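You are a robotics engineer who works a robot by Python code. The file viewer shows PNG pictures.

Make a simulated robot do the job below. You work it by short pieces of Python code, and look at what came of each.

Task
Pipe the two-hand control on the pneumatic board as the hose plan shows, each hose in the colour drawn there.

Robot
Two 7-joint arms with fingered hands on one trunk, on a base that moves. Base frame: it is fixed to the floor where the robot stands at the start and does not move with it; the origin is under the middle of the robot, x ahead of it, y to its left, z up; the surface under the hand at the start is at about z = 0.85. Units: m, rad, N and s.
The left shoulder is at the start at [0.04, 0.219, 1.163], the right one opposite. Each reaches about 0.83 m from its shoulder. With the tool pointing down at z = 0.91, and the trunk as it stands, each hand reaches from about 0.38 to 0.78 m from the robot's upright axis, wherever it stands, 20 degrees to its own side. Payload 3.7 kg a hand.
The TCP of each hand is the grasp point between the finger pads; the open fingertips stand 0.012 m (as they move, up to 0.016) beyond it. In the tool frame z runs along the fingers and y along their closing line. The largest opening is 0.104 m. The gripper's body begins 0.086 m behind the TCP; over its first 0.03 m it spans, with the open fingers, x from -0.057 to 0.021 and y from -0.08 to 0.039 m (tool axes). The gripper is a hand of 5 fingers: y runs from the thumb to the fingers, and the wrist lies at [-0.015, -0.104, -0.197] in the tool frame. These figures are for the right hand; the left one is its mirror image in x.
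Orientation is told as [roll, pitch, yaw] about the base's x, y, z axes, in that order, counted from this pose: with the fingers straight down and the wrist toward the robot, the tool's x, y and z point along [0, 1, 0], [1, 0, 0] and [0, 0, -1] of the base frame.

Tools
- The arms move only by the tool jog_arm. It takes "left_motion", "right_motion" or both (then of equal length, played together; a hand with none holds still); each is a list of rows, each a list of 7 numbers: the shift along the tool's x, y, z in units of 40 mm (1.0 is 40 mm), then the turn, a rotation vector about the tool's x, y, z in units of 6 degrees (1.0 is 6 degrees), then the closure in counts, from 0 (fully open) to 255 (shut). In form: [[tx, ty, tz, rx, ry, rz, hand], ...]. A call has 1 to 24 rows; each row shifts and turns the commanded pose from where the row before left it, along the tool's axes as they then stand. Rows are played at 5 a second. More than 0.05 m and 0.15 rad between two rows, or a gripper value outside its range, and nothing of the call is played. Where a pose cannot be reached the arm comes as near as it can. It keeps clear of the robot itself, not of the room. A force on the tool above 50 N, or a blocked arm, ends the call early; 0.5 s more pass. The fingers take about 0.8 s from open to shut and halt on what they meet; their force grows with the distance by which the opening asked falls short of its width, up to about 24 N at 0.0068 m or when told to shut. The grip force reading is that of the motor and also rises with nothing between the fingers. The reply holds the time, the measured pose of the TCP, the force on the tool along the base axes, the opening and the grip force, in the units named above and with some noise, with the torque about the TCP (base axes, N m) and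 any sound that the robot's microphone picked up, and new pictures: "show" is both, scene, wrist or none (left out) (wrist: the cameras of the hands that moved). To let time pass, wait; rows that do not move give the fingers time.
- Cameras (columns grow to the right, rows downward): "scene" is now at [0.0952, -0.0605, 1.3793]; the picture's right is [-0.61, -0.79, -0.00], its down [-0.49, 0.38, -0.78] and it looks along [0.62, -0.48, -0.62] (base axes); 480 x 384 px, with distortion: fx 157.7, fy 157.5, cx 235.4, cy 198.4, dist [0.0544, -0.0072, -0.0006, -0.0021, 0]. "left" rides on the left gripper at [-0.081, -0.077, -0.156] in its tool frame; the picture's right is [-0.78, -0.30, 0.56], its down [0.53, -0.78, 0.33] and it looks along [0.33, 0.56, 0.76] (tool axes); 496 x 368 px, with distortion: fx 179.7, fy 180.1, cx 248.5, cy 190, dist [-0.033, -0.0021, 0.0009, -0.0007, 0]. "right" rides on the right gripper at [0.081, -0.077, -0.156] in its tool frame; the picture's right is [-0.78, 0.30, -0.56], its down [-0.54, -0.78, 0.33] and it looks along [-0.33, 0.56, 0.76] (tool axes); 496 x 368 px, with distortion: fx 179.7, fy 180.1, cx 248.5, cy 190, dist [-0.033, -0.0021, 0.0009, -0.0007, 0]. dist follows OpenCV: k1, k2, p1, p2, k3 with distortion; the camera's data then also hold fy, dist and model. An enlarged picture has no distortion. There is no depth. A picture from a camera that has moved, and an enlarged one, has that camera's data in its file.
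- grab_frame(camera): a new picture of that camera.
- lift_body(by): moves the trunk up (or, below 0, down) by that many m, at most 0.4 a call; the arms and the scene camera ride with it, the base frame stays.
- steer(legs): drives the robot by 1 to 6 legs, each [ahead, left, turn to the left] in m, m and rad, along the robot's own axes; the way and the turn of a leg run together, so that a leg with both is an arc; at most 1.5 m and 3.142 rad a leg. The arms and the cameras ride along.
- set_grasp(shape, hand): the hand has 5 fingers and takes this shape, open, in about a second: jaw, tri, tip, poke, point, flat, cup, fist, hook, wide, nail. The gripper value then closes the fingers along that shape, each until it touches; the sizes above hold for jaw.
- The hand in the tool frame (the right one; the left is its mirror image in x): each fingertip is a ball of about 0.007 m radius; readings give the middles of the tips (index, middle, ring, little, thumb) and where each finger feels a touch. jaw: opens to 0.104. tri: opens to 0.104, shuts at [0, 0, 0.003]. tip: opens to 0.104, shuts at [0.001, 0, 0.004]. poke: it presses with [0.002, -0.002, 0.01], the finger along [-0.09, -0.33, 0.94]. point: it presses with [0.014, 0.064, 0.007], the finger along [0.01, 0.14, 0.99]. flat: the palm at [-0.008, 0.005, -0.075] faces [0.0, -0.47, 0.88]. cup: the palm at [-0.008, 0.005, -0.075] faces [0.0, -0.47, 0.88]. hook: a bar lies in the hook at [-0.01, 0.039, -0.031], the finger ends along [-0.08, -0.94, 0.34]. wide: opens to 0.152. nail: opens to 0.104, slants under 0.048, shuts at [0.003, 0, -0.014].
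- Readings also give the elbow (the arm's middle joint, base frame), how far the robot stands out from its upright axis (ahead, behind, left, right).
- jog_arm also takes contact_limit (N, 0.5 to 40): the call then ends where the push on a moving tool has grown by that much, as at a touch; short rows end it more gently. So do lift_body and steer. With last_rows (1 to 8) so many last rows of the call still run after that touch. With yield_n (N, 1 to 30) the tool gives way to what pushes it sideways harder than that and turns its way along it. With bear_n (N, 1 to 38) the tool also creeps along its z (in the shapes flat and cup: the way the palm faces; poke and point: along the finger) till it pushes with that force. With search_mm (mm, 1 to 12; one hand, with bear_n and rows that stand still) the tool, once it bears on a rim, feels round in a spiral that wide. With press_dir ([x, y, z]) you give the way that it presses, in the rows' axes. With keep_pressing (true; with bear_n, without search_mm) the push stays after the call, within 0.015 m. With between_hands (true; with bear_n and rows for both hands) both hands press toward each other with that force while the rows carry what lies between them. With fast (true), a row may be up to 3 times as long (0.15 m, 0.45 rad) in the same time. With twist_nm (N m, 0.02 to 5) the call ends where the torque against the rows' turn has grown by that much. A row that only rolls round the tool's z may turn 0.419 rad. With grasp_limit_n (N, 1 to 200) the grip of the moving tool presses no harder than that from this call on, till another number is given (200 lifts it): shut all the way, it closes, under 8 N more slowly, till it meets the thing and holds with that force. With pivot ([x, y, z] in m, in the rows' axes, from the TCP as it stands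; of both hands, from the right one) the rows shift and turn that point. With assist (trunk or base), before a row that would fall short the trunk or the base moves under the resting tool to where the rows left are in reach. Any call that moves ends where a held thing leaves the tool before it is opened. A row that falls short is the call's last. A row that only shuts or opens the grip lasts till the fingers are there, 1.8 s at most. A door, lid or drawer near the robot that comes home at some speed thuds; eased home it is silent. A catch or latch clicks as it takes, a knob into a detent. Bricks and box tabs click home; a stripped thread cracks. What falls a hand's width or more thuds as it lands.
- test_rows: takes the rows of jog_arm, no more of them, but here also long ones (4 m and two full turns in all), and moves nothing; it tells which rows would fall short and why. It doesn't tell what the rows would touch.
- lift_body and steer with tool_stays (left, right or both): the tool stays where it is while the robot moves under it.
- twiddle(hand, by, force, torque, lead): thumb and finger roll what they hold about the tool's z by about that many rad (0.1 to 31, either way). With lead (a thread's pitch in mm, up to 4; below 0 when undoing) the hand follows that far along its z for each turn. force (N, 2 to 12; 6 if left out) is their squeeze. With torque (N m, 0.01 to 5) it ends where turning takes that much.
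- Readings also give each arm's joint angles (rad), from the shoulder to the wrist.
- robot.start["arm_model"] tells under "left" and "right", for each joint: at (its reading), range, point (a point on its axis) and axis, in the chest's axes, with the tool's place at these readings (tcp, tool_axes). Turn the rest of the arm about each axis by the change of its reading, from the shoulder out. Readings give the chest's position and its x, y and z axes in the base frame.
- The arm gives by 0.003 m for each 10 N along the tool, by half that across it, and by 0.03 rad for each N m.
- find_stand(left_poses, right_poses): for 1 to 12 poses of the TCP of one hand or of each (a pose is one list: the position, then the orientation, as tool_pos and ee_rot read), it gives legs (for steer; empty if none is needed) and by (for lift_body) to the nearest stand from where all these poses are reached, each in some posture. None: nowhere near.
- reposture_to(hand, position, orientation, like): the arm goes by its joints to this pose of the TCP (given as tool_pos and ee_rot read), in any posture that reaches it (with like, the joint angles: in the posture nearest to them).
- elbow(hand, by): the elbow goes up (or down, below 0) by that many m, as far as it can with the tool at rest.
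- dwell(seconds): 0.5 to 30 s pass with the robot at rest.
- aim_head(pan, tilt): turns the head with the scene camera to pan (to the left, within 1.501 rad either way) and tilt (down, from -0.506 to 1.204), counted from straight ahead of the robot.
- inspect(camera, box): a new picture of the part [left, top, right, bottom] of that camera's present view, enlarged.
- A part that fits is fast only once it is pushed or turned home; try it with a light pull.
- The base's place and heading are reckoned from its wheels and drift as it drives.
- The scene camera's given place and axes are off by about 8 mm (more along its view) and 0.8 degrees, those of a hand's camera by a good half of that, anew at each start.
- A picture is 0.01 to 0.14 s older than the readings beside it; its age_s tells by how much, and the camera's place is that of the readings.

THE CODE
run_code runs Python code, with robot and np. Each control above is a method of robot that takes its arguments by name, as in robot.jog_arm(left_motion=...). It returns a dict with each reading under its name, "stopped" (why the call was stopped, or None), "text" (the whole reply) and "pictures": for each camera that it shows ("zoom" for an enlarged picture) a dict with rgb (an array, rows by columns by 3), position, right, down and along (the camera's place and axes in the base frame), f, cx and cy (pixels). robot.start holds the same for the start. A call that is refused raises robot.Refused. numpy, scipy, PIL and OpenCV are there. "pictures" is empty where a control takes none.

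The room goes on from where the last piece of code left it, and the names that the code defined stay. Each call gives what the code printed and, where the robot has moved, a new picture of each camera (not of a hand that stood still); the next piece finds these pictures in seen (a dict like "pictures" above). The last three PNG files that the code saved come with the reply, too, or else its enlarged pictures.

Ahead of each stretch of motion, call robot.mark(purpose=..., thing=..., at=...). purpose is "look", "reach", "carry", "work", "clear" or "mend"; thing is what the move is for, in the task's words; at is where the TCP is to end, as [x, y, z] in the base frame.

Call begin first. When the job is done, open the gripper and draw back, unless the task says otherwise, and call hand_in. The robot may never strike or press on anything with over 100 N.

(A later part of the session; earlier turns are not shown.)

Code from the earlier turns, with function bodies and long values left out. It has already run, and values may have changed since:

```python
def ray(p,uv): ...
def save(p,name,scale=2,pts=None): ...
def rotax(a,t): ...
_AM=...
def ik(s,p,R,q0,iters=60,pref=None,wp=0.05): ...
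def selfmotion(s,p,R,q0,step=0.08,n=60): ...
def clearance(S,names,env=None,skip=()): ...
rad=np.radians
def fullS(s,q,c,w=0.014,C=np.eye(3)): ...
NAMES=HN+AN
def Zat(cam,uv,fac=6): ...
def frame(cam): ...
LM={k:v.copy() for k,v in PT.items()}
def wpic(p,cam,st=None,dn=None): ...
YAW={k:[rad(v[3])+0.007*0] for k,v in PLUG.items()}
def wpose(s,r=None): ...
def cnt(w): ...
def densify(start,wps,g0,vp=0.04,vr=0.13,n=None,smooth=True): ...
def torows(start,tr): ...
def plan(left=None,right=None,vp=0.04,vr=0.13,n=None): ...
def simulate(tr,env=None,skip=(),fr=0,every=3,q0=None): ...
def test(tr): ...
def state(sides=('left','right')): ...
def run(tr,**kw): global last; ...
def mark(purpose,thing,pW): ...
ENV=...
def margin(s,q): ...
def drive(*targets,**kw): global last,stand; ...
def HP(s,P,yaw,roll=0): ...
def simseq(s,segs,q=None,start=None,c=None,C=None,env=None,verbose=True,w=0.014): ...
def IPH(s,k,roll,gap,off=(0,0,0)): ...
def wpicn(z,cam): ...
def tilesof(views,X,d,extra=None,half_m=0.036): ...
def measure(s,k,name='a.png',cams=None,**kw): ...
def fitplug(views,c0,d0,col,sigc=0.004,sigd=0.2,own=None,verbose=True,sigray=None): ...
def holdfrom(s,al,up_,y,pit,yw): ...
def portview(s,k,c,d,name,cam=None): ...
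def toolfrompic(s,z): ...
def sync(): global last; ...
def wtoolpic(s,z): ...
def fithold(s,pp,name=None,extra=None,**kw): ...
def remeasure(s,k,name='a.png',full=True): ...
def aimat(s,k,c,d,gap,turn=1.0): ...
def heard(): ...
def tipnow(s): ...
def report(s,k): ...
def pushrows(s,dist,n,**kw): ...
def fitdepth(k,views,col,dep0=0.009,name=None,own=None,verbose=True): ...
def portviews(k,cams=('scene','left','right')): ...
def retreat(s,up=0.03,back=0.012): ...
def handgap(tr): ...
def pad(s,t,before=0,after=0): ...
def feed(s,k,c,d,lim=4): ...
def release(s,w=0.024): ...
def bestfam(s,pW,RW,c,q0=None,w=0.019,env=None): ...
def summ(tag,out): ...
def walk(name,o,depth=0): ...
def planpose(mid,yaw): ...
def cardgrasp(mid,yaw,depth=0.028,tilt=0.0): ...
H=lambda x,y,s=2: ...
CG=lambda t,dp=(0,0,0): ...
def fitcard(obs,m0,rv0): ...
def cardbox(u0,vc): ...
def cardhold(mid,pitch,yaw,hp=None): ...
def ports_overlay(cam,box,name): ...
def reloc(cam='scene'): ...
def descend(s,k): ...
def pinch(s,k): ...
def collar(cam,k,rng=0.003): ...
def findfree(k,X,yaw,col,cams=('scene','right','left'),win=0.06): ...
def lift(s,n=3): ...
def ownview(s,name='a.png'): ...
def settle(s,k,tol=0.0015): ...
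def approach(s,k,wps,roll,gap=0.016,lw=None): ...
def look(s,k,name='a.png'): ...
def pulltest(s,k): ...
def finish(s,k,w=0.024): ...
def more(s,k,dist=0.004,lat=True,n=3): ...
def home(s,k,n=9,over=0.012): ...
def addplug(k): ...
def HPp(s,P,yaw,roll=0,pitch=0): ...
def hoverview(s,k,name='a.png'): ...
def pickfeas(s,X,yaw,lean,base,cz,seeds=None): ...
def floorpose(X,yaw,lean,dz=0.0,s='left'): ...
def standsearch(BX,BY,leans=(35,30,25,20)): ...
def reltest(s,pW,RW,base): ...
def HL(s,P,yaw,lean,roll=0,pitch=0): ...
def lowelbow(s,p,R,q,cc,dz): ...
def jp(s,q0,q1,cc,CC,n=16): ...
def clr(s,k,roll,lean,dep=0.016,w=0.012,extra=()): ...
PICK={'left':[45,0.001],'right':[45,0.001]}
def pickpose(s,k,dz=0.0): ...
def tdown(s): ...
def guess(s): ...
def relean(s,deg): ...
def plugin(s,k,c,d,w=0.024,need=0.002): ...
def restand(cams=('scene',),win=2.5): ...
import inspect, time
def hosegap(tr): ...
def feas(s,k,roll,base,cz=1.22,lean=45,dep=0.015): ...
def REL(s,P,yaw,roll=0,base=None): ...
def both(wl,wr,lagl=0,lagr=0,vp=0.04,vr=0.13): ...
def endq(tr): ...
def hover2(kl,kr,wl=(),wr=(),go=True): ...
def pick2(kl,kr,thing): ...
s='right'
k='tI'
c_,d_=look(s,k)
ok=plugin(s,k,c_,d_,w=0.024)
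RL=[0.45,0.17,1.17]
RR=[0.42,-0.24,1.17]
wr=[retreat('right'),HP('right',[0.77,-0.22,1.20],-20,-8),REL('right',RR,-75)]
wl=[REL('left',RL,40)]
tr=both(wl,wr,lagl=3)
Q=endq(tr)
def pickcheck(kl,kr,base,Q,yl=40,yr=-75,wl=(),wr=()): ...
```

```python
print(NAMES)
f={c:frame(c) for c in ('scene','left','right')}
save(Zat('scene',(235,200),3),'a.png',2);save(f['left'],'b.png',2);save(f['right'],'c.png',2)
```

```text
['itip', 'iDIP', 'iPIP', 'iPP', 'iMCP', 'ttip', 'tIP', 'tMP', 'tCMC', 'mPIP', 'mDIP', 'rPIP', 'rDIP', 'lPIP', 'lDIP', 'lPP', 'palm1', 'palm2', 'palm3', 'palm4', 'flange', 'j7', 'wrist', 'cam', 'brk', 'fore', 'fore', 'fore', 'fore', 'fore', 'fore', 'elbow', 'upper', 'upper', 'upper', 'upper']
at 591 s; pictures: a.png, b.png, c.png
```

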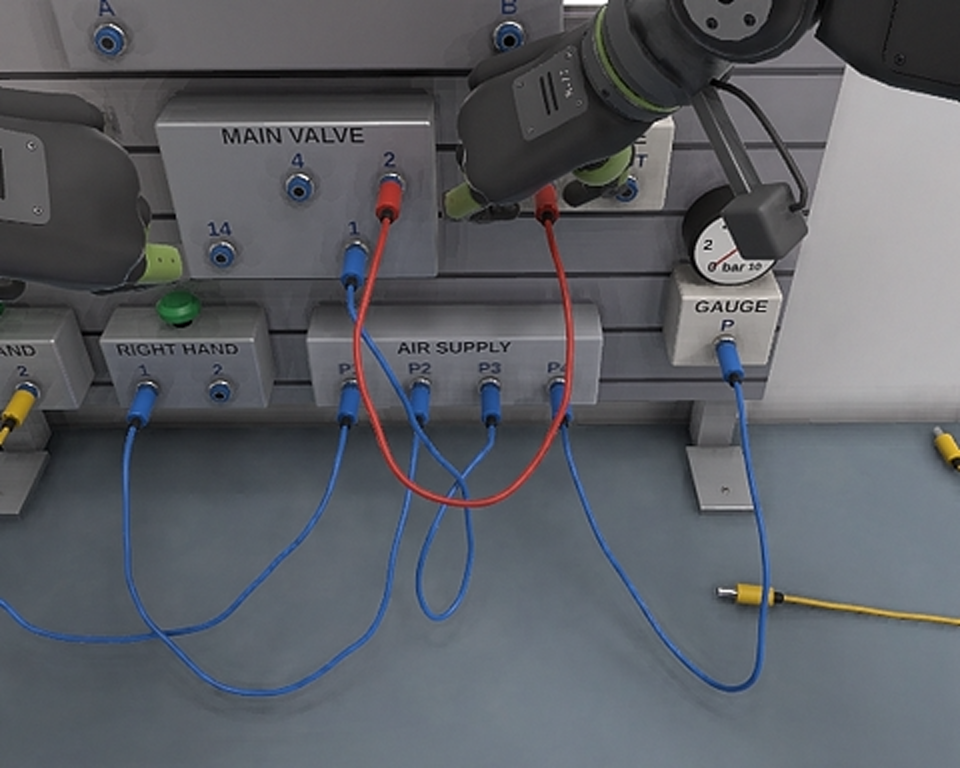

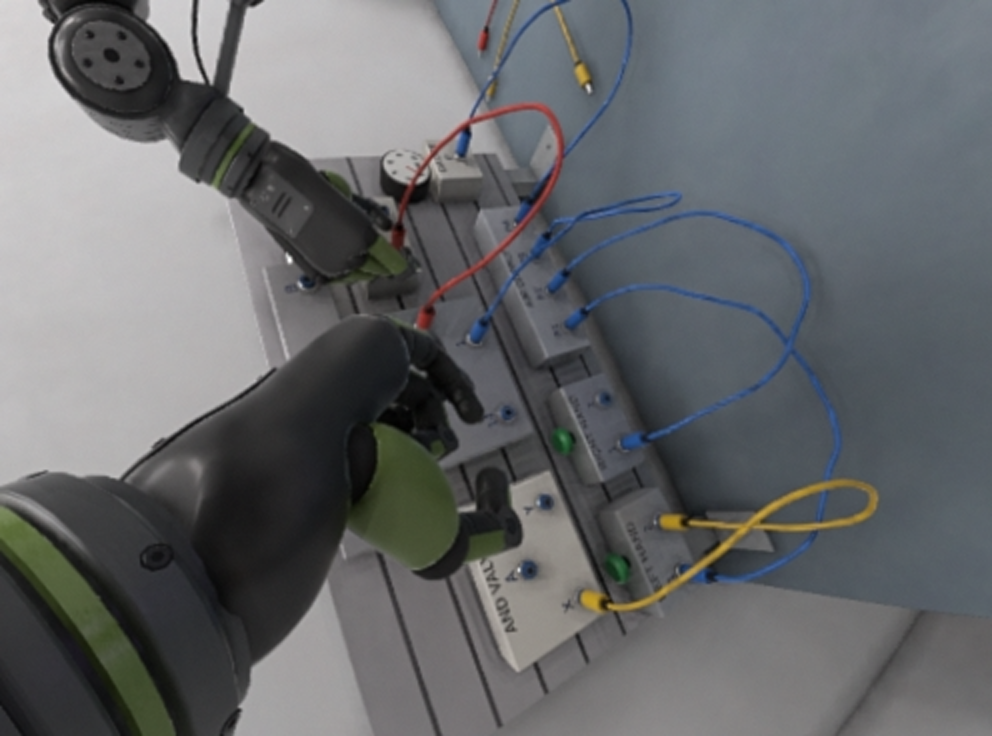

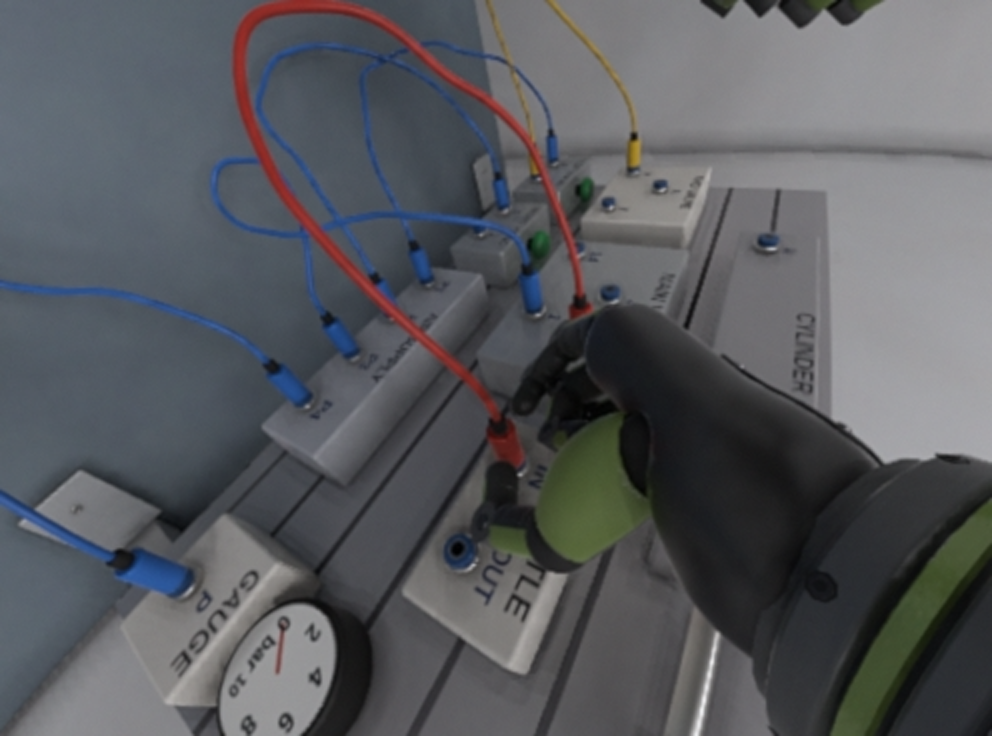

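```python
def tri(obs):
    A=np.zeros((3,3));b=np.zeros(3)
    for pw,uv in obs:
        o,v=ray(pw,np.array(uv,float));v=v/np.linalg.norm(v);M=np.eye(3)-np.outer(v,v);A+=M;b+=M@o
    return np.linalg.solve(A,b)
zs=wpic(Zat('scene',(235,200),3),'scene');fl=wpic(f['left'],'left');fr=wpic(f['right'],'right')
print('red apex',tri([(zs,(237,251)),(fl,(276,55)),(fr,(130,8))]))
print('gauge x-ing',tri([(zs,(381,280)),(fl,(260,15))]))
def poly(*P,n=6):
    P=np.array(P,float);return np.vstack([np.linspace(P[i],P[i+1],n,endpoint=False) for i in range(len(P)-1)]+[P[-1:]])
LOOPS={'red1':poly([.84,-.05,1.15],[.78,-.04,1.135],[.72,-.05,1.09],[.69,-.10,1.06],[.72,-.15,1.09],[.78,-.155,1.135],[.84,-.144,1.148]),
 'gauge':poly([.84,-.277,1.02],[.78,-.277,1.0],[.72,-.277,.94],[.68,-.26,.88],[.72,-.2,.89],[.78,-.16,.95],[.84,-.15,.98])}
def loopgap(S,names):
    best=(9,)
    for k_,P in LOOPS.items():
        D=np.linalg.norm(S[:,None,:3]-P[None],axis=2)-S[:,None,3];i=np.unravel_index(D.argmin(),D.shape)[0];best=min(best,(round(float(D.min()),3),k_,names[i]))
    return best
envt={k_:v for k_,v in ENV.items() if k_ not in('table','apron')}
for base in [(0.27,-0.28,-40),(0.24,-0.26,-42),(0.22,-0.28,-45),(0.20,-0.30,-50)]:
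    c=np.array([base[0],base[1],1.225]);C=rotax([0,0,1],rad(base[2]));print(base)
    p,R=pickpose('left','Gf');q,e=ik('left',C.T@(p-c),C.T@R,np.array([1.25,0.66,-1.79,1.27,0.27,-0.53,0.45]),200)
    for q in selfmotion('left',C.T@(p-c),C.T@R,q,0.2,20)[::2]:
        S,Ps=fullS('left',q,c,0.019,C);print('   ',np.round(q,2),np.round(Ps[3],2),round(margin('left',q),2),clearance(S[20:],NAMES[20:],envt),loopgap(S,NAMES))
    p,R=pickpose('right','Gn');q,e=ik('right',C.T@(p-c),C.T@R,np.array([1.43,-0.31,-2.22,1.22,1.73,-1.92,2.18]),200)
    fam=selfmotion('right',C.T@(p-c),C.T@R,q,0.1,20);q=max(fam,key=lambda q:margin('right',q));print('  right',np.round(q,2),round(e,4),round(margin('right',q),3))
```

```text
red apex [ 0.6983 -0.1024  1.0622]
gauge x-ing [ 0.7297 -0.2722  0.9887]
(0.27, -0.28, -40)
    [ 0.69 -0.35  0.74  1.25 -0.03 -0.84 -1.85] [ 0.53 -0.34  1.  ] 0.05 (0.0658, 'gauge', 'wrist') (0.074, 'gauge', 'fore')
    [ 0.59 -0.22  0.47  1.25  0.04 -0.84 -1.61] [ 0.55 -0.3   0.98] 0.18 (0.0658, 'gauge', 'wrist') (0.054, 'gauge', 'fore')
    [ 0.53 -0.06  0.21  1.25  0.12 -0.83 -1.37] [ 0.57 -0.26  0.96] 0.34 (0.0658, 'gauge', 'wrist') (0.029, 'gauge', 'fore')
    [ 0.52  0.11 -0.04  1.25  0.19 -0.8  -1.12] [ 0.6  -0.22  0.96] 0.51 (0.0658, 'gauge', 'wrist') (0.007, 'gauge', 'fore')
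    [ 0.55  0.27 -0.29  1.25  0.24 -0.76 -0.87] [ 0.63 -0.19  0.97] 0.67 (0.0598, 'regP', 'fore') (-0.008, 'gauge', 'fore')
    [ 0.62  0.42 -0.55  1.25  0.29 -0.72 -0.62] [ 0.66 -0.16  0.99] 0.82 (0.0469, 'regP', 'fore') (-0.012, 'gauge', 'fore')
    [ 0.72  0.54 -0.82  1.25  0.31 -0.67 -0.38] [ 0.69 -0.15  1.02] 0.94 (0.0334, 'regP', 'fore') (-0.017, 'gauge', 'fore')
    [ 0.86  0.62 -1.1   1.25  0.32 -0.62 -0.14] [ 0.71 -0.14  1.06] 1.02 (0.0226, 'regP', 'fore') (-0.039, 'red1', 'elbow')
    [ 1.01  0.66 -1.37  1.25  0.31 -0.58  0.1 ] [ 0.73 -0.14  1.09] 1.06 (0.0163, 'regP', 'fore') (-0.054, 'red1', 'elbow')
    [ 1.16  0.66 -1.65  1.25  0.28 -0.54  0.33] [ 0.74 -0.15  1.12] 0.92 (0.0164, 'regP', 'fore') (-0.054, 'red1', 'elbow')
    [ 1.31  0.64 -1.92  1.25  0.23 -0.51  0.59] [ 0.75 -0.17  1.15] 0.65 (0.0222, 'regP', 'fore') (-0.032, 'red1', 'elbow')
    [ 1.44  0.59 -2.17  1.25  0.16 -0.48  0.85] [ 0.75 -0.19  1.18] 0.4 (0.0322, 'regP', 'fore') (-0.005, 'red1', 'elbow')
    [ 1.55  0.51 -2.4   1.25  0.08 -0.47  1.14] [ 0.75 -0.21  1.2 ] 0.17 (0.0447, 'regP', 'fore') (0.027, 'red1', 'elbow')
  right [ 1.42 -0.31 -2.23  1.21  1.72 -1.92  2.18] 0.0 0.09
(0.24, -0.26, -42)
    [ 0.85 -0.32  0.95  1.08 -0.1  -0.77 -1.96] [ 0.54 -0.34  1.03] 0.08 (0.0658, 'gauge', 'wrist') (0.076, 'gauge', 'fore')
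    [ 0.74 -0.22  0.67  1.08 -0.01 -0.78 -1.73] [ 0.54 -0.31  1.01] 0.18 (0.0658, 'gauge', 'wrist') (0.063, 'gauge', 'fore')
    [ 0.66 -0.09  0.39  1.08  0.08 -0.77 -1.5 ] [ 0.56 -0.28  0.99] 0.31 (0.0658, 'gauge', 'wrist') (0.045, 'gauge', 'fore')
    [ 0.62  0.05  0.12  1.08  0.17 -0.75 -1.27] [ 0.58 -0.24  0.98] 0.45 (0.0658, 'gauge', 'wrist') (0.025, 'gauge', 'fore')
    [ 0.63  0.2  -0.15  1.08  0.25 -0.72 -1.03] [ 0.61 -0.21  0.98] 0.61 (0.0658, 'gauge', 'wrist') (0.009, 'gauge', 'fore')
    [ 0.67  0.35 -0.42  1.08  0.32 -0.67 -0.79] [ 0.63 -0.18  1.  ] 0.75 (0.0559, 'regP', 'fore') (-0.0, 'gauge', 'fore')
    [ 0.75  0.47 -0.7   1.08  0.37 -0.62 -0.55] [ 0.66 -0.16  1.02] 0.87 (0.0458, 'regP', 'fore') (-0.006, 'gauge', 'fore')
    [ 0.86  0.55 -0.98  1.08  0.4  -0.57 -0.32] [ 0.68 -0.15  1.05] 0.95 (0.0364, 'regP', 'fore') (-0.02, 'red1', 'elbow')
    [ 0.99  0.61 -1.27  1.08  0.41 -0.52 -0.09] [ 0.7  -0.15  1.08] 1.01 (0.0295, 'regP', 'fore') (-0.044, 'red1', 'elbow')
    [ 1.13  0.62 -1.55  1.08  0.39 -0.47  0.16] [ 0.71 -0.16  1.11] 1.02 (0.0276, 'regP', 'fore') (-0.041, 'red1', 'elbow')
    [ 1.26  0.61 -1.82  1.08  0.35 -0.42  0.41] [ 0.72 -0.17  1.14] 0.75 (0.0305, 'regP', 'fore') (-0.022, 'red1', 'elbow')
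    [ 1.38  0.57 -2.07  1.08  0.28 -0.39  0.68] [ 0.72 -0.19  1.16] 0.5 (0.0371, 'regP', 'fore') (0.0, 'red1', 'elbow')
    [ 1.48  0.52 -2.3   1.08  0.18 -0.36  0.97] [ 0.72 -0.2   1.19] 0.27 (0.0457, 'regP', 'fore') (0.025, 'red1', 'elbow')
    [ 1.55  0.44 -2.5   1.08  0.06 -0.35  1.28] [ 0.72 -0.22  1.2 ] 0.06 (0.0528, 'regP', 'fore') (0.05, 'red1', 'elbow')
  right [ 1.36 -0.36 -2.19  0.99  1.59 -1.97  2.  ] 0.0 0.032
(0.22, -0.28, -45)
    [ 0.8  -0.21  0.91  1.12 -0.01 -0.83 -1.94] [ 0.53 -0.35  1.02] 0.19 (0.0658, 'gauge', 'wrist') (0.078, 'gauge', 'fore')
    [ 0.7  -0.1   0.63  1.12  0.09 -0.82 -1.72] [ 0.54 -0.32  0.99] 0.3 (0.0658, 'gauge', 'wrist') (0.063, 'gauge', 'fore')
    [ 0.62  0.03  0.37  1.12  0.19 -0.8  -1.48] [ 0.56 -0.28  0.98] 0.43 (0.0658, 'gauge', 'wrist') (0.044, 'gauge', 'fore')
    [ 0.58  0.19  0.1   1.12  0.28 -0.76 -1.25] [ 0.58 -0.24  0.98] 0.59 (0.0658, 'gauge', 'wrist') (0.023, 'gauge', 'fore')
    [ 0.59  0.34 -0.16  1.12  0.36 -0.71 -1.01] [ 0.61 -0.21  0.99] 0.74 (0.0658, 'gauge', 'wrist') (0.009, 'gauge', 'fore')
    [ 0.64  0.48 -0.43  1.12  0.42 -0.65 -0.78] [ 0.63 -0.18  1.01] 0.88 (0.0557, 'regP', 'fore') (0.001, 'gauge', 'fore')
    [ 0.72  0.6  -0.71  1.12  0.45 -0.58 -0.54] [ 0.66 -0.17  1.03] 1.0 (0.0464, 'regP', 'fore') (-0.003, 'gauge', 'fore')
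    [ 0.84  0.68 -1.    1.12  0.46 -0.52 -0.31] [ 0.68 -0.16  1.06] 1.08 (0.0389, 'regP', 'fore') (-0.019, 'red1', 'elbow')
    [ 0.98  0.73 -1.28  1.12  0.45 -0.47 -0.08] [ 0.69 -0.16  1.09] 1.08 (0.0335, 'regP', 'fore') (-0.035, 'red1', 'elbow')
    [ 1.12  0.75 -1.55  1.12  0.4  -0.42  0.17] [ 0.7  -0.17  1.12] 1.01 (0.0327, 'regP', 'fore') (-0.029, 'red1', 'elbow')
    [ 1.25  0.73 -1.81  1.12  0.33 -0.38  0.43] [ 0.71 -0.18  1.14] 0.75 (0.0357, 'regP', 'fore') (-0.01, 'red1', 'elbow')
    [ 1.37  0.7  -2.05  1.12  0.23 -0.35  0.7 ] [ 0.71 -0.19  1.17] 0.51 (0.0414, 'regP', 'fore') (0.01, 'red1', 'elbow')
    [ 1.47  0.65 -2.27  1.12  0.11 -0.34  0.99] [ 0.71 -0.21  1.19] 0.29 (0.0479, 'regP', 'fore') (0.032, 'red1', 'elbow')
    [ 1.55  0.58 -2.47  1.12 -0.03 -0.33  1.29] [ 0.71 -0.23  1.2 ] 0.09 (0.0543, 'regP', 'fore') (0.053, 'gauge', 'fore')
  right [ 1.26 -0.38 -2.13  0.76  1.45 -1.99  1.88] 0.0627 0.02
(0.2, -0.3, -50)
    [ 0.72 -0.06  0.86  1.18  0.11 -0.9  -1.88] [ 0.53 -0.36  1.  ] 0.34 (0.0658, 'gauge', 'wrist') (0.078, 'gauge', 'fore')
    [ 0.61  0.06  0.6   1.18  0.22 -0.87 -1.66] [ 0.54 -0.32  0.98] 0.46 (0.0658, 'gauge', 'wrist') (0.06, 'gauge', 'fore')
    [ 0.53  0.21  0.34  1.18  0.32 -0.82 -1.42] [ 0.56 -0.27  0.97] 0.61 (0.0658, 'gauge', 'wrist') (0.038, 'gauge', 'fore')
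    [ 0.5   0.37  0.09  1.18  0.41 -0.76 -1.19] [ 0.59 -0.23  0.97] 0.77 (0.0658, 'gauge', 'wrist') (0.019, 'gauge', 'fore')
    [ 0.5   0.53 -0.17  1.18  0.48 -0.68 -0.95] [ 0.61 -0.2   0.99] 0.93 (0.0647, 'regP', 'fore') (0.008, 'gauge', 'fore')
    [ 0.56  0.67 -0.44  1.18  0.52 -0.6  -0.72] [ 0.64 -0.18  1.02] 1.07 (0.0538, 'regP', 'fore') (0.003, 'gauge', 'fore')
    [ 0.66  0.78 -0.72  1.18  0.53 -0.53 -0.48] [ 0.66 -0.17  1.05] 1.14 (0.0461, 'regP', 'fore') (0.001, 'gauge', 'fore')
    [ 0.79  0.86 -1.    1.18  0.51 -0.47 -0.25] [ 0.68 -0.17  1.08] 1.14 (0.0403, 'regP', 'fore') (-0.018, 'red1', 'elbow')
    [ 0.93  0.9  -1.28  1.18  0.46 -0.42 -0.02] [ 0.69 -0.17  1.1 ] 1.14 (0.0372, 'regP', 'fore') (-0.026, 'red1', 'elbow')
    [ 1.08  0.92 -1.54  1.18  0.38 -0.38  0.22] [ 0.7  -0.17  1.13] 1.02 (0.0376, 'regP', 'fore') (-0.014, 'red1', 'elbow')
    [ 1.23  0.91 -1.79  1.18  0.28 -0.34  0.47] [ 0.7  -0.18  1.15] 0.77 (0.0405, 'regP', 'fore') (0.001, 'red1', 'elbow')
    [ 1.35  0.88 -2.03  1.18  0.15 -0.33  0.74] [ 0.71 -0.2   1.17] 0.54 (0.0454, 'regP', 'fore') (0.019, 'red1', 'elbow')
    [ 1.46  0.84 -2.24  1.18  0.01 -0.32  1.02] [ 0.71 -0.21  1.19] 0.33 (0.0499, 'regP', 'fore') (0.038, 'red1', 'elbow')
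    [ 1.55  0.78 -2.44  1.18 -0.14 -0.32  1.32] [ 0.71 -0.23  1.2 ] 0.12 (0.0556, 'regP', 'fore') (0.054, 'gauge', 'fore')
  right [ 1.13 -0.38 -2.03  0.56  1.2  -1.99  1.75] 0.16 0.02
at 591 s; pictures: 2290_zoom.png
```

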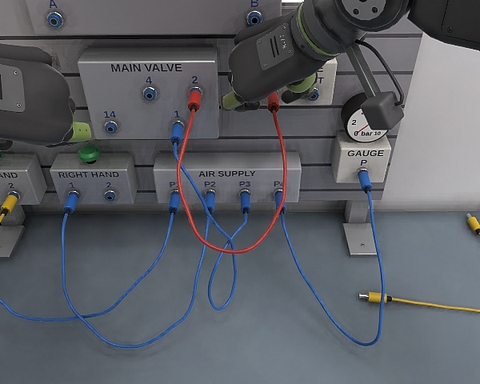

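```python
RL=[0.45,0.17,1.19];RR=[0.42,-0.24,1.17]
wr=[retreat('right'),HP('right',[0.77,-0.22,1.20],-20,-8),REL('right',RR,-75)]
wl=[REL('left',RL,40)]
tr=both(wl,wr,lagl=3);Q=endq(tr)
def simpath(s,wps,q,start,base,cz=1.225,env=envt,show=True):
    c=np.array([base[0],base[1],cz]);C=rotax([0,0,1],rad(base[2]));t=densify(start,wps,200.,n=densify(start,wps,200.));w1=(9,);w2=(9,);mg=9;em=0
    for p,R,g in t:
        q,e=ik(s,C.T@(p-c),C.T@R,q);S,Ps=fullS(s,q,c,0.019,C);w1=min(w1,clearance(S,NAMES,env));w2=min(w2,loopgap(S,NAMES));mg=min(mg,margin(s,q));em=max(em,e)
    if show: print('  ',s,np.round(q,2),'el',np.round(Ps[3],2),'lim %.2f e %.3f'%(mg,em),w1,w2)
    return q
for base in [(0.255,-0.265,-41)]:
    c=np.array([base[0],base[1],1.225]);C=rotax([0,0,1],rad(base[2]));st=REL('left',RL,40,base=base)
    for q in selfmotion('left',C.T@(st[0]-c),C.T@st[1],Q['left'],0.15,8):
        print(np.round(q,2),np.round(fullS('left',q,c,0.02,C)[1][3],3));simpath('left',[HP('left',[0.85,-0.50,1.06],2),pickpose('left','Gf',0.06),pickpose('left','Gf')],q,st,base)
    simpath('right',[pickpose('right','Gn',0.06),pickpose('right','Gn')],Q['right'],REL('right',RR,-75,base=base),base)
print(_AM['left']['lim'],Q)
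```

```text
[ 1.31  0.73 -0.82  2.33  0.83 -1.8   0.03] [ 0.744 -0.132  1.175]
   left [ 0.86  0.57 -1.03  1.15  0.36 -0.6  -0.24] el [ 0.7  -0.15  1.05] lim 0.21 e 0.000 (0.0284, 'regP', 'fore') (-0.061, 'red1', 'elbow')
[ 1.39  0.77 -0.91  2.33  0.87 -1.75  0.09] [ 0.746 -0.12   1.193]
   left [ 0.9   0.59 -1.13  1.15  0.36 -0.58 -0.16] el [ 0.7  -0.15  1.06] lim 0.21 e 0.000 (0.026, 'regP', 'fore') (-0.06, 'red1', 'elbow')
[ 1.46  0.81 -1.    2.33  0.9  -1.69  0.13] [ 0.747 -0.11   1.211]
   left [ 0.95  0.61 -1.22  1.15  0.36 -0.56 -0.08] el [ 0.71 -0.15  1.07] lim 0.21 e 0.000 (0.0243, 'regP', 'fore') (-0.058, 'red1', 'elbow')
[ 1.55  0.84 -1.1   2.33  0.93 -1.64  0.17] [ 0.747 -0.101  1.229]
   left [ 1.    0.62 -1.32  1.15  0.36 -0.55  0.  ] el [ 0.71 -0.15  1.08] lim 0.21 e 0.000 (0.0229, 'regP', 'fore') (-0.059, 'red1', 'elbow')
[ 1.63  0.87 -1.2   2.33  0.95 -1.58  0.21] [ 0.746 -0.093  1.246]
   left [ 1.05  0.63 -1.42  1.15  0.35 -0.53  0.09] el [ 0.72 -0.15  1.09] lim 0.21 e 0.000 (0.0219, 'regP', 'fore') (-0.06, 'red1', 'elbow')
[ 1.72  0.89 -1.29  2.33  0.97 -1.53  0.25] [ 0.743 -0.086  1.262]
   left [ 1.1   0.63 -1.51  1.15  0.35 -0.52  0.17] el [ 0.72 -0.15  1.1 ] lim 0.21 e 0.000 (0.0215, 'regP', 'fore') (-0.055, 'red1', 'elbow')
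[ 1.81  0.9  -1.39  2.33  0.99 -1.48  0.28] [ 0.74  -0.08   1.279]
   left [ 1.15  0.63 -1.6   1.15  0.34 -0.5   0.25] el [ 0.73 -0.16  1.11] lim 0.21 e 0.000 (0.0218, 'regP', 'fore') (-0.048, 'red1', 'elbow')
[ 1.9   0.91 -1.5   2.33  1.01 -1.43  0.32] [ 0.736 -0.075  1.295]
   left [ 1.19  0.63 -1.69  1.15  0.32 -0.49  0.33] el [ 0.73 -0.16  1.12] lim 0.21 e 0.000 (0.0227, 'regP', 'fore') (-0.042, 'red1', 'elbow')
[ 2.    0.91 -1.59  2.32  1.04 -1.38  0.34] [ 0.731 -0.07   1.313]
   left [ 1.24  0.62 -1.77  1.15  0.31 -0.48  0.4 ] el [ 0.73 -0.16  1.13] lim 0.21 e 0.000 (0.0239, 'regP', 'fore') (-0.036, 'red1', 'elbow')
[ 2.08  0.91 -1.7   2.33  1.04 -1.33  0.38] [ 0.726 -0.066  1.326]
   left [ 1.28  0.61 -1.85  1.15  0.3  -0.47  0.48] el [ 0.73 -0.17  1.14] lim 0.21 e 0.000 (0.0256, 'regP', 'fore') (-0.029, 'red1', 'elbow')
[ 2.17  0.9  -1.8   2.33  1.05 -1.27  0.41] [ 0.719 -0.063  1.342]
   left [ 1.31  0.6  -1.92  1.15  0.28 -0.46  0.55] el [ 0.73 -0.17  1.15] lim 0.21 e 0.000 (0.0275, 'regP', 'fore') (-0.023, 'red1', 'elbow')
[ 2.26  0.88 -1.9   2.33  1.06 -1.22  0.45] [ 0.711 -0.06   1.358]
   left [ 1.35  0.59 -1.99  1.15  0.26 -0.45  0.63] el [ 0.74 -0.18  1.16] lim 0.22 e 0.000 (0.0296, 'regP', 'fore') (-0.016, 'red1', 'elbow')
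[ 2.35  0.86 -2.    2.33  1.07 -1.16  0.48] [ 0.703 -0.059  1.375]
   left [ 1.38  0.58 -2.05  1.15  0.25 -0.44  0.69] el [ 0.74 -0.18  1.16] lim 0.22 e 0.000 (0.0317, 'regP', 'fore') (-0.01, 'red1', 'elbow')
[ 2.43  0.83 -2.1   2.33  1.08 -1.1   0.52] [ 0.693 -0.058  1.391]
   left [ 1.41  0.57 -2.11  1.15  0.23 -0.43  0.76] el [ 0.74 -0.18  1.17] lim 0.22 e 0.000 (0.0339, 'regP', 'fore') (-0.004, 'red1', 'elbow')
[ 2.52  0.79 -2.19  2.33  1.08 -1.04  0.55] [ 0.681 -0.058  1.408]
   left [ 1.43  0.55 -2.16  1.15  0.21 -0.43  0.82] el [ 0.74 -0.19  1.18] lim 0.22 e 0.000 (0.0361, 'regP', 'fore') (0.002, 'red1', 'elbow')
[ 2.59  0.75 -2.28  2.33  1.09 -0.97  0.6 ] [ 0.668 -0.059  1.426]
   left [ 1.45  0.54 -2.21  1.15  0.19 -0.42  0.88] el [ 0.74 -0.19  1.18] lim 0.19 e 0.000 (0.0383, 'regP', 'fore') (0.008, 'red1', 'elbow')
[ 2.67  0.7  -2.37  2.33  1.09 -0.9   0.64] [ 0.653 -0.062  1.443]
   left [ 1.47  0.53 -2.26  1.15  0.18 -0.42  0.94] el [ 0.74 -0.2   1.18] lim 0.13 e 0.000 (0.0404, 'regP', 'fore') (0.013, 'red1', 'elbow')
   right [ 1.41 -0.33 -2.24  1.11  1.69 -1.92  2.08] el [ 0.44 -0.55  1.17] lim 0.02 e 0.000 (0.1957, 'regP', 'wrist') (0.12, 'gauge', 'wrist')
[[-1.1519  2.9671]
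 [-0.4014  2.5656]
 [-2.5656  2.5656]
 [ 0.0349  2.5133]
 [-2.8623  2.8623]
 [-2.0071  2.0071]
 [-3.002   3.002 ]] {'left': array([ 2.002 ,  0.908 , -1.5908,  2.3198,  1.0365, -1.3812,  0.3411]), 'right': array([ 2.343 ,  0.7861, -2.0405,  2.3488,  1.1189, -1.6497,  0.9292])}
at 591 s; pictures: none, as the robot has not moved
```

```python
def scan(kl,kr,us,vs,hs,leanr=45):
    res=[]
    for u in us:
      for v in vs:
        for h in hs:
            base=(u,v,h);c=np.array([u,v,1.225]);C=rotax([0,0,1],rad(h))
            old=PICK['right'];PICK['right']=[leanr,0.001];p,R=pickpose('right',kr);PICK['right']=old
            q,e=ik('right',C.T@(p-c),C.T@R,np.array([1.43,-0.25,-2.22,1.22,1.73,-1.85,2.18]),120)
            if e>1e-3: continue
            q=max(selfmotion('right',C.T@(p-c),C.T@R,q,0.15,8),key=lambda q:margin('right',q));mr=margin('right',q)
            ql=Q['left'];t=densify(REL('left',RL,40,base=base),[pickpose('left',kl,0.06),pickpose('left',kl)],200.,n=6)
            for p,R,g in t: ql,e=ik('left',C.T@(p-c),C.T@R,ql)
            if e>1e-3: continue
            S,Ps=fullS('left',ql,c,0.019,C);res.append((loopgap(S,NAMES)[0],round(float(mr),2),base,np.round(Ps[3],2),round(float(ql[3]),2),np.round(q,2)))
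    for r_ in sorted([r_ for r_ in res if r_[1]>=0.04],key=lambda r_:-r_[0])[:8]: print(r_)
t0=time.time();scan('Gf','Gn',(0.22,0.26,0.30),(-0.26,-0.30,-0.34,-0.38),(-20,-27,-34,-41));print(time.time()-t0)
print('lean 38');scan('Gf','Gn',(0.22,0.26,0.30),(-0.26,-0.30,-0.34,-0.38,-0.42),(-13,-20,-27,-34,-41),38)
```

```text
(0.052, 0.19, (0.22, -0.26, -27), array([ 0.6 , -0.25,  1.11]), 0.13, array([ 1.5 , -0.16, -2.33,  1.18,  1.86, -1.82,  2.14]))
(0.049, 0.13, (0.22, -0.38, -20), array([ 0.64, -0.23,  1.15]), 0.75, array([ 1.43, -0.27, -2.26,  1.14,  1.98, -1.87,  2.35]))
(0.048, 0.18, (0.22, -0.34, -20), array([ 0.62, -0.24,  1.13]), 0.54, array([ 1.51, -0.22, -2.36,  1.22,  2.04, -1.78,  2.3 ]))
(0.039, 0.16, (0.22, -0.3, -27), array([ 0.65, -0.22,  1.14]), 0.64, array([ 1.47, -0.24, -2.31,  1.14,  1.89, -1.85,  2.19]))
(0.038, 0.23, (0.26, -0.26, -20), array([ 0.63, -0.22,  1.12]), 0.35, array([ 1.54,  0.05, -2.34,  1.51,  1.88, -1.73,  2.36]))
(0.031, 0.08, (0.22, -0.34, -27), array([ 0.66, -0.21,  1.14]), 0.84, array([ 1.44, -0.32, -2.29,  1.08,  1.92, -1.88,  2.22]))
(0.021, 0.25, (0.26, -0.3, -20), array([ 0.66, -0.2 ,  1.13]), 0.71, array([ 1.52, -0.03, -2.3 ,  1.47,  1.92, -1.76,  2.42]))
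(0.02, 0.1, (0.22, -0.26, -34), array([ 0.66, -0.2 ,  1.13]), 0.7, array([ 1.46, -0.3 , -2.34,  1.03,  1.82, -1.86,  2.03]))
2.2118284702301025
lean 38
(0.065, 0.19, (0.22, -0.42, -13), array([ 0.61, -0.28,  1.16]), 0.62, array([ 1.47, -0.21, -2.21,  1.29,  2.  , -1.77,  2.59]))
(0.056, 0.27, (0.22, -0.38, -13), array([ 0.59, -0.26,  1.11]), 0.36, array([ 1.5 , -0.11, -2.24,  1.39,  1.97, -1.74,  2.57]))
(0.052, 0.25, (0.22, -0.26, -27), array([ 0.6 , -0.25,  1.11]), 0.13, array([ 1.54, -0.11, -2.32,  1.32,  1.81, -1.73,  2.27]))
(0.052, 0.3, (0.26, -0.3, -13), array([ 0.6 , -0.25,  1.11]), 0.18, array([ 1.51,  0.17, -2.24,  1.69,  1.82, -1.71,  2.65]))
(0.049, 0.16, (0.22, -0.38, -20), array([ 0.64, -0.23,  1.15]), 0.75, array([ 1.48, -0.24, -2.24,  1.27,  1.94, -1.79,  2.48]))
(0.048, 0.25, (0.22, -0.34, -20), array([ 0.62, -0.24,  1.13]), 0.54, array([ 1.51, -0.15, -2.26,  1.35,  1.91, -1.75,  2.46]))
(0.047, 0.09, (0.22, -0.42, -20), array([ 0.64, -0.23,  1.15]), 0.89, array([ 1.39, -0.31, -2.14,  1.16,  1.88, -1.88,  2.52]))
(0.042, 0.29, (0.26, -0.34, -13), array([ 0.64, -0.22,  1.14]), 0.64, array([ 1.54,  0.03, -2.27,  1.63,  1.93, -1.66,  2.67]))
at 591 s; pictures: none, as the robot has not moved
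```

```python
RL=[0.45,0.15,1.19];RR=[0.42,-0.24,1.17]
wr=[retreat('right'),HP('right',[0.77,-0.22,1.20],-20,-8),REL('right',RR,-80)]
wl=[REL('left',RL,25)]
tr=both(wl,wr,lagl=3);Q=endq(tr);simulate(tr,every=0);handgap(tr)
for base in [(0.235,-0.35,-20),(0.24,-0.37,-17),(0.24,-0.33,-20)]:
    print(base)
    simpath('left',[HP('left',[0.86,-0.49,1.04],2),pickpose('left','Gf',0.06),pickpose('left','Gf')],Q['left'],REL('left',RL,25,base=base),base)
    simpath('right',[HP('right',[0.53,-0.58,1.05],-150),pickpose('right','Gn',0.06),pickpose('right','Gn')],Q['right'],REL('right',RR,-80,base=base),base)
```

```text
left worst (0.1366, 'fitcA', 'lPIP', 0)
right worst (0.0088, 'pltI', 'ttip', 0)
arm gap (0.143, 'iPIP', 'iPIP', 1)
(0.235, -0.35, -20)
   left [ 1.27  0.22 -1.87  0.75  0.92 -0.19 -0.24] el [ 0.64 -0.21  1.13] lim 0.23 e 0.000 (0.0481, 'back', 'lPIP') (0.035, 'red1', 'elbow')
   right [ 1.46 -0.17 -2.26  1.28  1.96 -1.83  2.39] el [ 0.51 -0.61  1.18] lim 0.02 e 0.000 (0.1957, 'regP', 'wrist') (0.12, 'gauge', 'wrist')
(0.24, -0.37, -17)
   left [ 1.28  0.2  -1.89  0.77  0.96 -0.18 -0.28] el [ 0.64 -0.21  1.13] lim 0.23 e 0.000 (0.0481, 'back', 'lPIP') (0.038, 'gauge', 'fore')
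   right [ 1.47 -0.17 -2.26  1.32  2.01 -1.8   2.45] el [ 0.53 -0.61  1.18] lim 0.02 e 0.000 (0.1957, 'regP', 'wrist') (0.12, 'gauge', 'wrist')
(0.24, -0.33, -20)
   left [ 1.27  0.16 -1.88  0.7   0.94 -0.2  -0.24] el [ 0.65 -0.21  1.13] lim 0.23 e 0.000 (0.0481, 'back', 'lPIP') (0.032, 'red1', 'elbow')
   right [ 1.47 -0.11 -2.25  1.34  1.92 -1.83  2.4 ] el [ 0.51 -0.61  1.18] lim 0.02 e 0.000 (0.1957, 'regP', 'wrist') (0.12, 'gauge', 'wrist')
at 591 s; pictures: none, as the robot has not moved
```

```python
def simpath(s,wps,q,start,base,cz=1.225,env=envt,show=True,every=0):
    c=np.array([base[0],base[1],cz]);C=rotax([0,0,1],rad(base[2]));t=densify(start,wps,200.,n=densify(start,wps,200.));w1=(9,);w2=(9,);mg=9;em=0;m6=9
    for i,(p,R,g) in enumerate(t):
        q,e=ik(s,C.T@(p-c),C.T@R,q);S,Ps=fullS(s,q,c,0.019,C);w1=min(w1,clearance(S,NAMES,env));w2=min(w2,loopgap(S,NAMES));mg=min(mg,margin(s,q));em=max(em,e);m6=min(m6,abs(q[5]))
        if every and i%every==0: print('     ',i,np.round(q,2))
    if show: print('  ',s,len(t),np.round(q,2),'el',np.round(Ps[3],2),'lim %.2f e %.3f q6 %.2f'%(mg,em,m6),w1,w2)
    return q
RR=[0.46,-0.24,1.13]
wr=[retreat('right'),HP('right',[0.77,-0.22,1.20],-20,-8),REL('right',RR,-80)]
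tr=both(wl,wr,lagl=3);Q=endq(tr)
for base in [(0.23,-0.37,-23),(0.235,-0.39,-20)]:
    print(base)
    for ln in (45,50):
        PICK['left']=[ln,0.001];simpath('left',[HP('left',[0.86,-0.49,1.04],2),pickpose('left','Gf',0.06),pickpose('left','Gf')],Q['left'],REL('left',RL,25,base=base),base)
    simpath('right',[HP('right',[0.54,-0.62,1.0],-140),pickpose('right','Gn',0.05),pickpose('right','Gn')],Q['right'],REL('right',RR,-80,base=base),base,every=2)
PICK['left']=[45,0.001]
```

```text
(0.23, -0.37, -23)
   left 14 [ 1.26  0.38 -1.8   0.9   0.74 -0.23 -0.12] el [ 0.65 -0.2   1.13] lim 0.23 e 0.000 q6 0.23 (0.0481, 'back', 'lPIP') (0.026, 'red1', 'elbow')
   left 14 [ 1.18  0.4  -1.67  0.94  0.38 -0.28  0.05] el [ 0.65 -0.19  1.11] lim 0.23 e 0.000 q6 0.28 (0.0521, 'back', 'itip') (0.019, 'red1', 'elbow')
      0 [ 2.15  0.64 -2.09  2.2   1.02 -1.69  1.1 ]
      2 [ 2.    0.4  -2.05  2.11  1.16 -1.88  1.43]
      4 [ 1.86  0.18 -2.04  1.95  1.34 -1.99  1.72]
      6 [ 1.78 -0.   -2.09  1.75  1.54 -1.99  1.95]
      8 [ 1.7  -0.11 -2.11  1.57  1.72 -1.99  2.11]
      10 [ 1.6  -0.18 -2.12  1.41  1.86 -1.99  2.27]
      12 [ 1.48 -0.23 -2.13  1.26  1.94 -1.97  2.41]
      14 [ 1.39 -0.26 -2.18  1.16  1.89 -1.92  2.36]
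   right 15 [ 1.39 -0.26 -2.18  1.16  1.89 -1.92  2.36] el [ 0.49 -0.61  1.16] lim 0.02 e 0.000 q6 1.69 (0.1957, 'regP', 'wrist') (0.12, 'gauge', 'wrist')
(0.235, -0.39, -20)
   left 13 [ 1.26  0.36 -1.82  0.91  0.78 -0.21 -0.17] el [ 0.65 -0.21  1.13] lim 0.23 e 0.000 q6 0.21 (0.0481, 'back', 'lPIP') (0.032, 'red1', 'elbow')
   left 13 [ 1.18  0.38 -1.68  0.95  0.41 -0.26  0.  ] el [ 0.64 -0.2   1.11] lim 0.23 e 0.000 q6 0.26 (0.0521, 'back', 'itip') (0.024, 'red1', 'elbow')
      0 [ 2.15  0.64 -2.09  2.2   1.03 -1.7   1.1 ]
      2 [ 2.01  0.41 -2.05  2.13  1.18 -1.89  1.44]
      4 [ 1.88  0.19 -2.05  1.98  1.38 -1.99  1.77]
      6 [ 1.79  0.   -2.09  1.8   1.6  -1.99  2.01]
      8 [ 1.7  -0.1  -2.11  1.62  1.76 -1.99  2.18]
      10 [ 1.59 -0.16 -2.11  1.45  1.9  -1.98  2.35]
      12 [ 1.48 -0.21 -2.11  1.3   1.98 -1.95  2.48]
      14 [ 1.39 -0.24 -2.17  1.19  1.92 -1.91  2.44]
   right 15 [ 1.39 -0.24 -2.17  1.19  1.92 -1.91  2.44] el [ 0.51 -0.62  1.16] lim 0.02 e 0.000 q6 1.70 (0.1957, 'regP', 'wrist') (0.12, 'gauge', 'wrist')
at 591 s; pictures: none, as the robot has not moved
```

```python
mark('clear','red hose at THROTTLE IN',tr['right'][-1][0]);run(tr)
print('m2',end=' ');fitdepth('m2',portviews('m2'),'r',name='c.png');print('tI',end=' ');fitdepth('tI',portviews('tI'),'r',name='b.png')
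mark('reach','yellow hose',LM['Gf'])
drive((0.235,-0.36,rad(-21)));sync();restand(cams=('scene','left'))
```

```text
m2 depth on axis mm 12.5
tI depth on axis mm 12.0
legs [[ 0.035 -0.259 -0.368]]
at [ 0.2339 -0.3681  1.2225] -0.36464594293097957 None
scene 2 ['m14', 'R2']
left 0 []
stand [ 0.237 -0.364  1.222] new obs 2
at 597 s; pictures: scene, right, left, c.png, b.png
```

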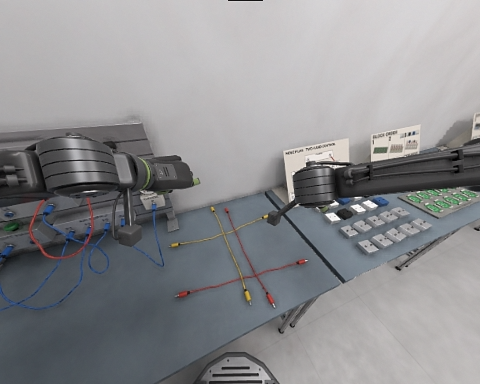

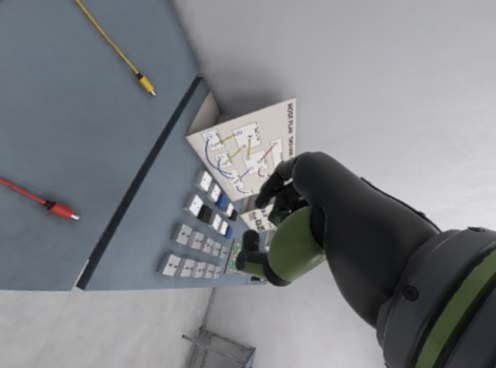

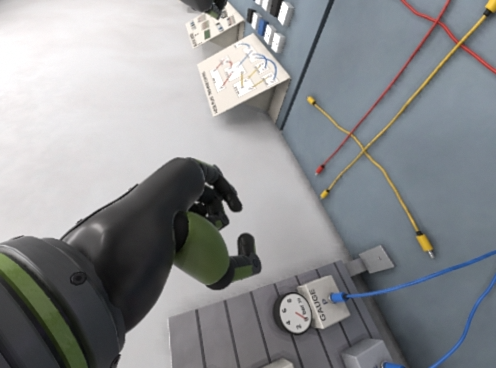

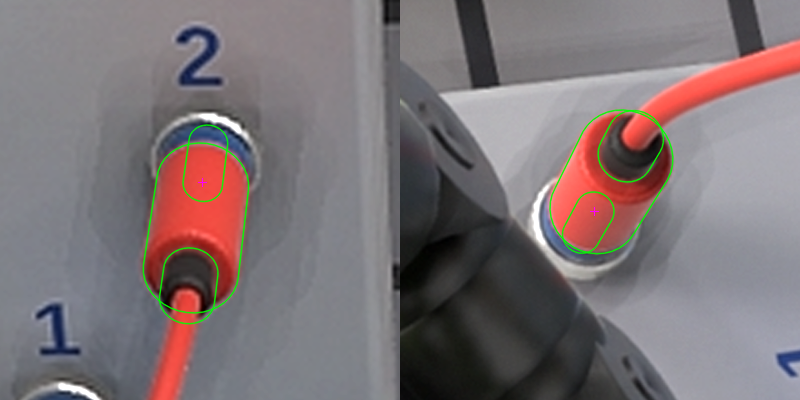

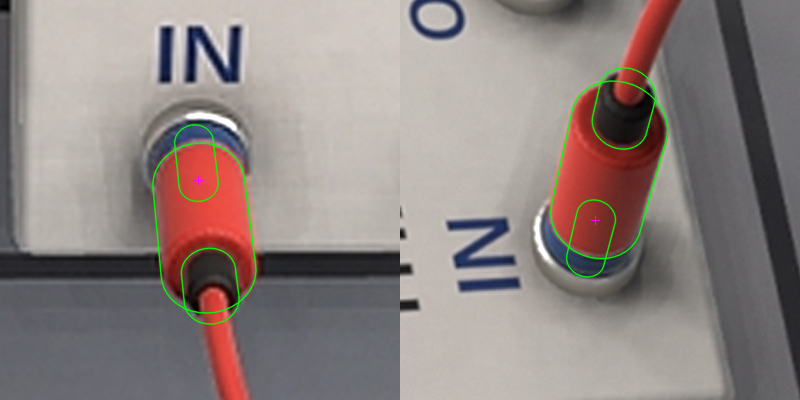

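```python
findfree('Gf',LM['Gf'],np.median(YAW['Gf']),'y',cams=('left','scene'),win=0.025)
findfree('Gn',LM['Gn'],np.median(YAW['Gn']),'y',cams=('left','scene'),win=0.025)
print(LM['Gf'],LM['Gn'])
PICK['left']=[50,0.002]
tr=plan(left=[HL('left',[0.86,-0.49,1.04],2,48),pickpose('left','Gf2',0.06),pickpose('left','Gf2',0.008)],right=[HP('right',[0.54,-0.62,1.0],-140),pickpose('right','Gn2',0.05),pickpose('right','Gn2',0.008)])
for s_ in tr: tr[s_]=[(p,R,cnt(0.024)) for p,R,g in tr[s_]]
simulate(tr,every=0);handgap(tr);test(tr)
```

```text
left [ 0.9504 -0.5076  0.8577] 3.5 rms 0.61 size -0.23
scene [ 0.9488 -0.5074  0.8577] 2.3 rms 0.67 size -0.31
Gf2 [ 0.9496 -0.5075  0.8577] [3.5371 2.2578]
scene [ 0.5084 -0.5095  0.8575] 177.8 rms 0.15 size 0.35
Gn2 [ 0.5084 -0.5095  0.8575] [177.7815]
[ 0.9451 -0.5049  0.8577] [ 0.5062 -0.5055  0.8575]
left worst (0.0081, 'table', 'itip', 14)
right worst (0.008, 'table', 'itip', 14)
arm gap (0.034, 'cam', 'cam', 8)
every row is in reach
left fingertips at the last pose, as now bent (base frame): [[0.774, -0.744, 0.864], [0.76, -0.719, 0.895], [0.765, -0.716, 0.912], [0.768, -0.715, 0.925], [0.781, -0.705, 0.865]]
right fingertips at the last pose, as now bent (base frame): [[0.348, -0.649, 0.867], [0.37, -0.631, 0.898], [0.365, -0.626, 0.915], [0.361, -0.623, 0.928], [0.358, -0.611, 0.867]]
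at 597 s; pictures: scene, l_loc.png, s_loc.png
```

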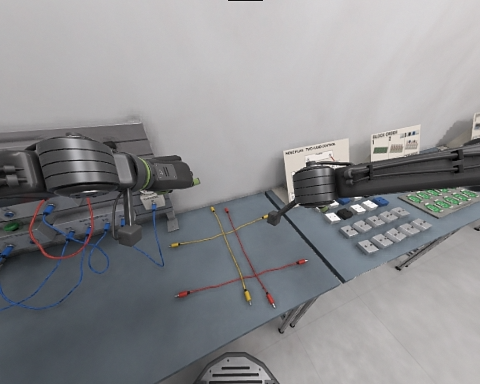

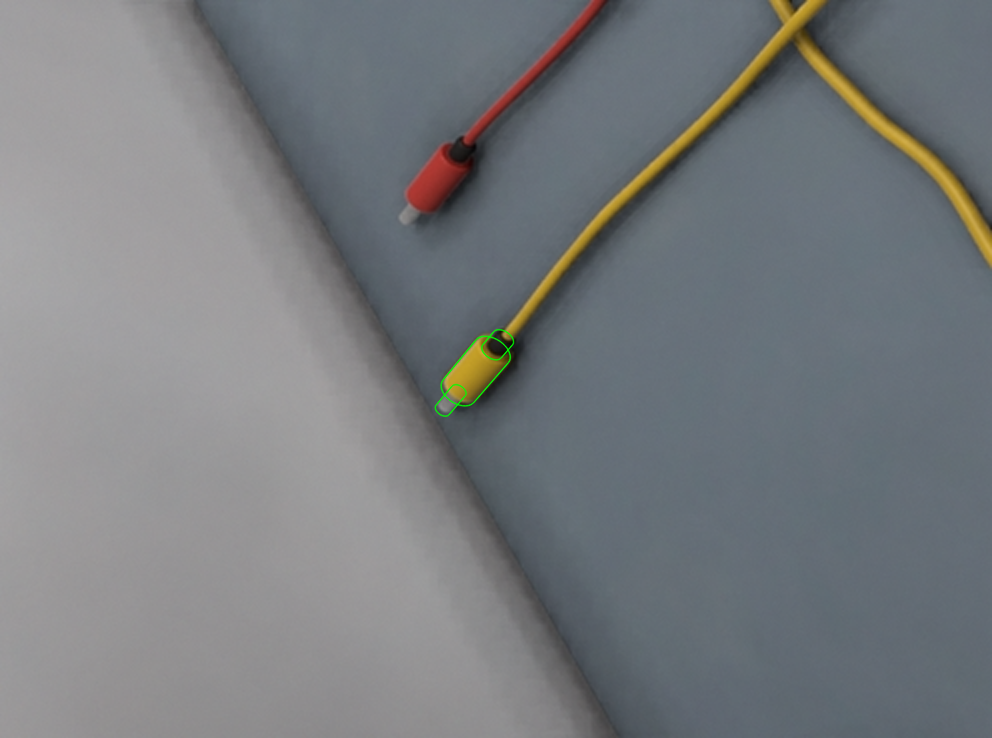

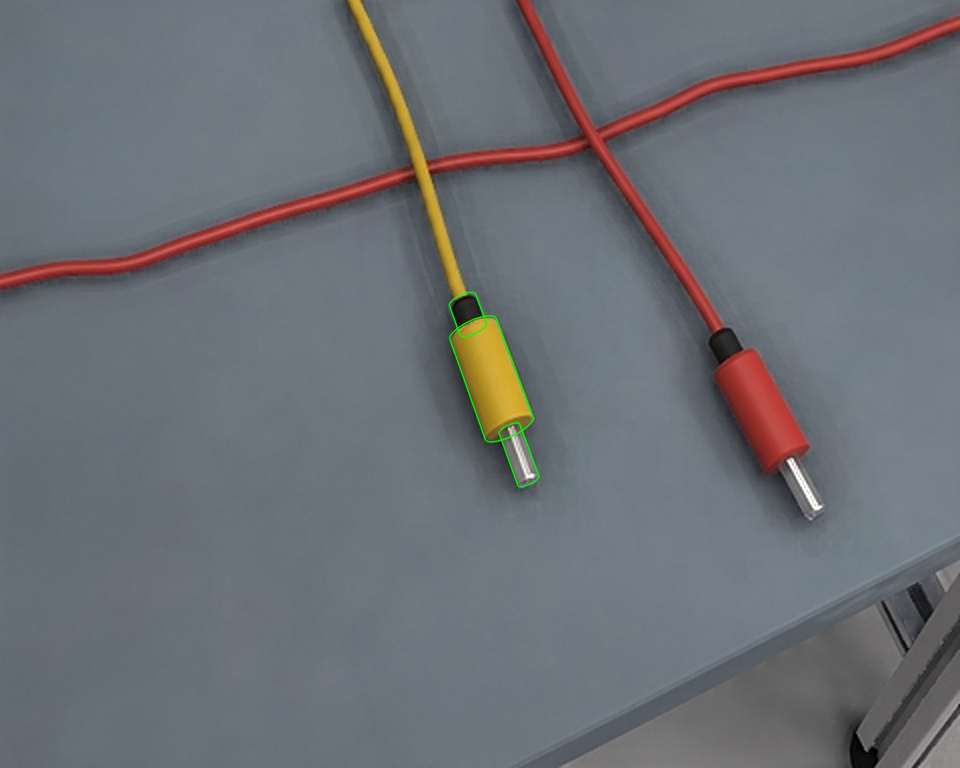

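```python
tr=plan(left=[HL('left',[0.895,-0.49,1.04],2,48),pickpose('left','Gf2',0.06),pickpose('left','Gf2',0.008)],right=[HP('right',[0.52,-0.62,1.0],-140),pickpose('right','Gn2',0.05),pickpose('right','Gn2',0.008)])
for s_ in tr: tr[s_]=[(p,R,cnt(0.024)) for p,R,g in tr[s_]]
simulate(tr,every=0);handgap(tr)
t_=robot.test_rows(**{s_+'_motion':torows(wpose(s_),t) for s_,t in tr.items()})['text'];print(t_[:200])
if t_.startswith('every'):
    mark('reach','yellow hose (both plugs)',pickpose('left','Gf2')[0])
    run(tr,grasp_limit_n=10);settle('left','Gf2');settle('right','Gn2');hoverview('left','Gf2','a.png');hoverview('right','Gn2','b.png');state()
```

```text
left worst (0.0081, 'table', 'itip', 14)
right worst (0.008, 'table', 'itip', 14)
arm gap (0.056, 'cam', 'cam', 10)
every row is in reach
left fingertips at the last pose, as now bent (base frame): [[0.774, -0.744, 0.864], [0.76, -0.719, 0.895], [0.765, -0.716, 0.912], [0.768, -0.715, 0.925], [0.781, -0.705, 0.865]
hover error mm [-0.3 -2.9  2.3]
hover error mm [-3.6 -1.2 -2. ]
left p [ 0.9596 -0.5051  0.8563] d [0.9953 0.0492 0.0836] F [-0.6 -0.2 -0.1] w 0.0243 gf 0.1 
   q [ 1.19  0.33 -1.66  0.92  0.47 -0.29 -0.05] el [ 0.65  -0.19   1.105] (0.0264, 'table', 'cam')
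right p [ 0.502  -0.5089  0.8596] d [-0.9993  0.0367  0.0007] F [0.2 0.1 1.2] w 0.0242 gf 0.0 
   q [ 1.36 -0.13 -2.05  1.28  1.79 -2.01  2.45] el [ 0.503 -0.631  1.146] (0.0441, 'table', 'cam')
t 600.6 chest [ 0.2392 -0.3608  1.2201] stopped None {}
at 601 s; pictures: scene, right, left, a.png, b.png
```

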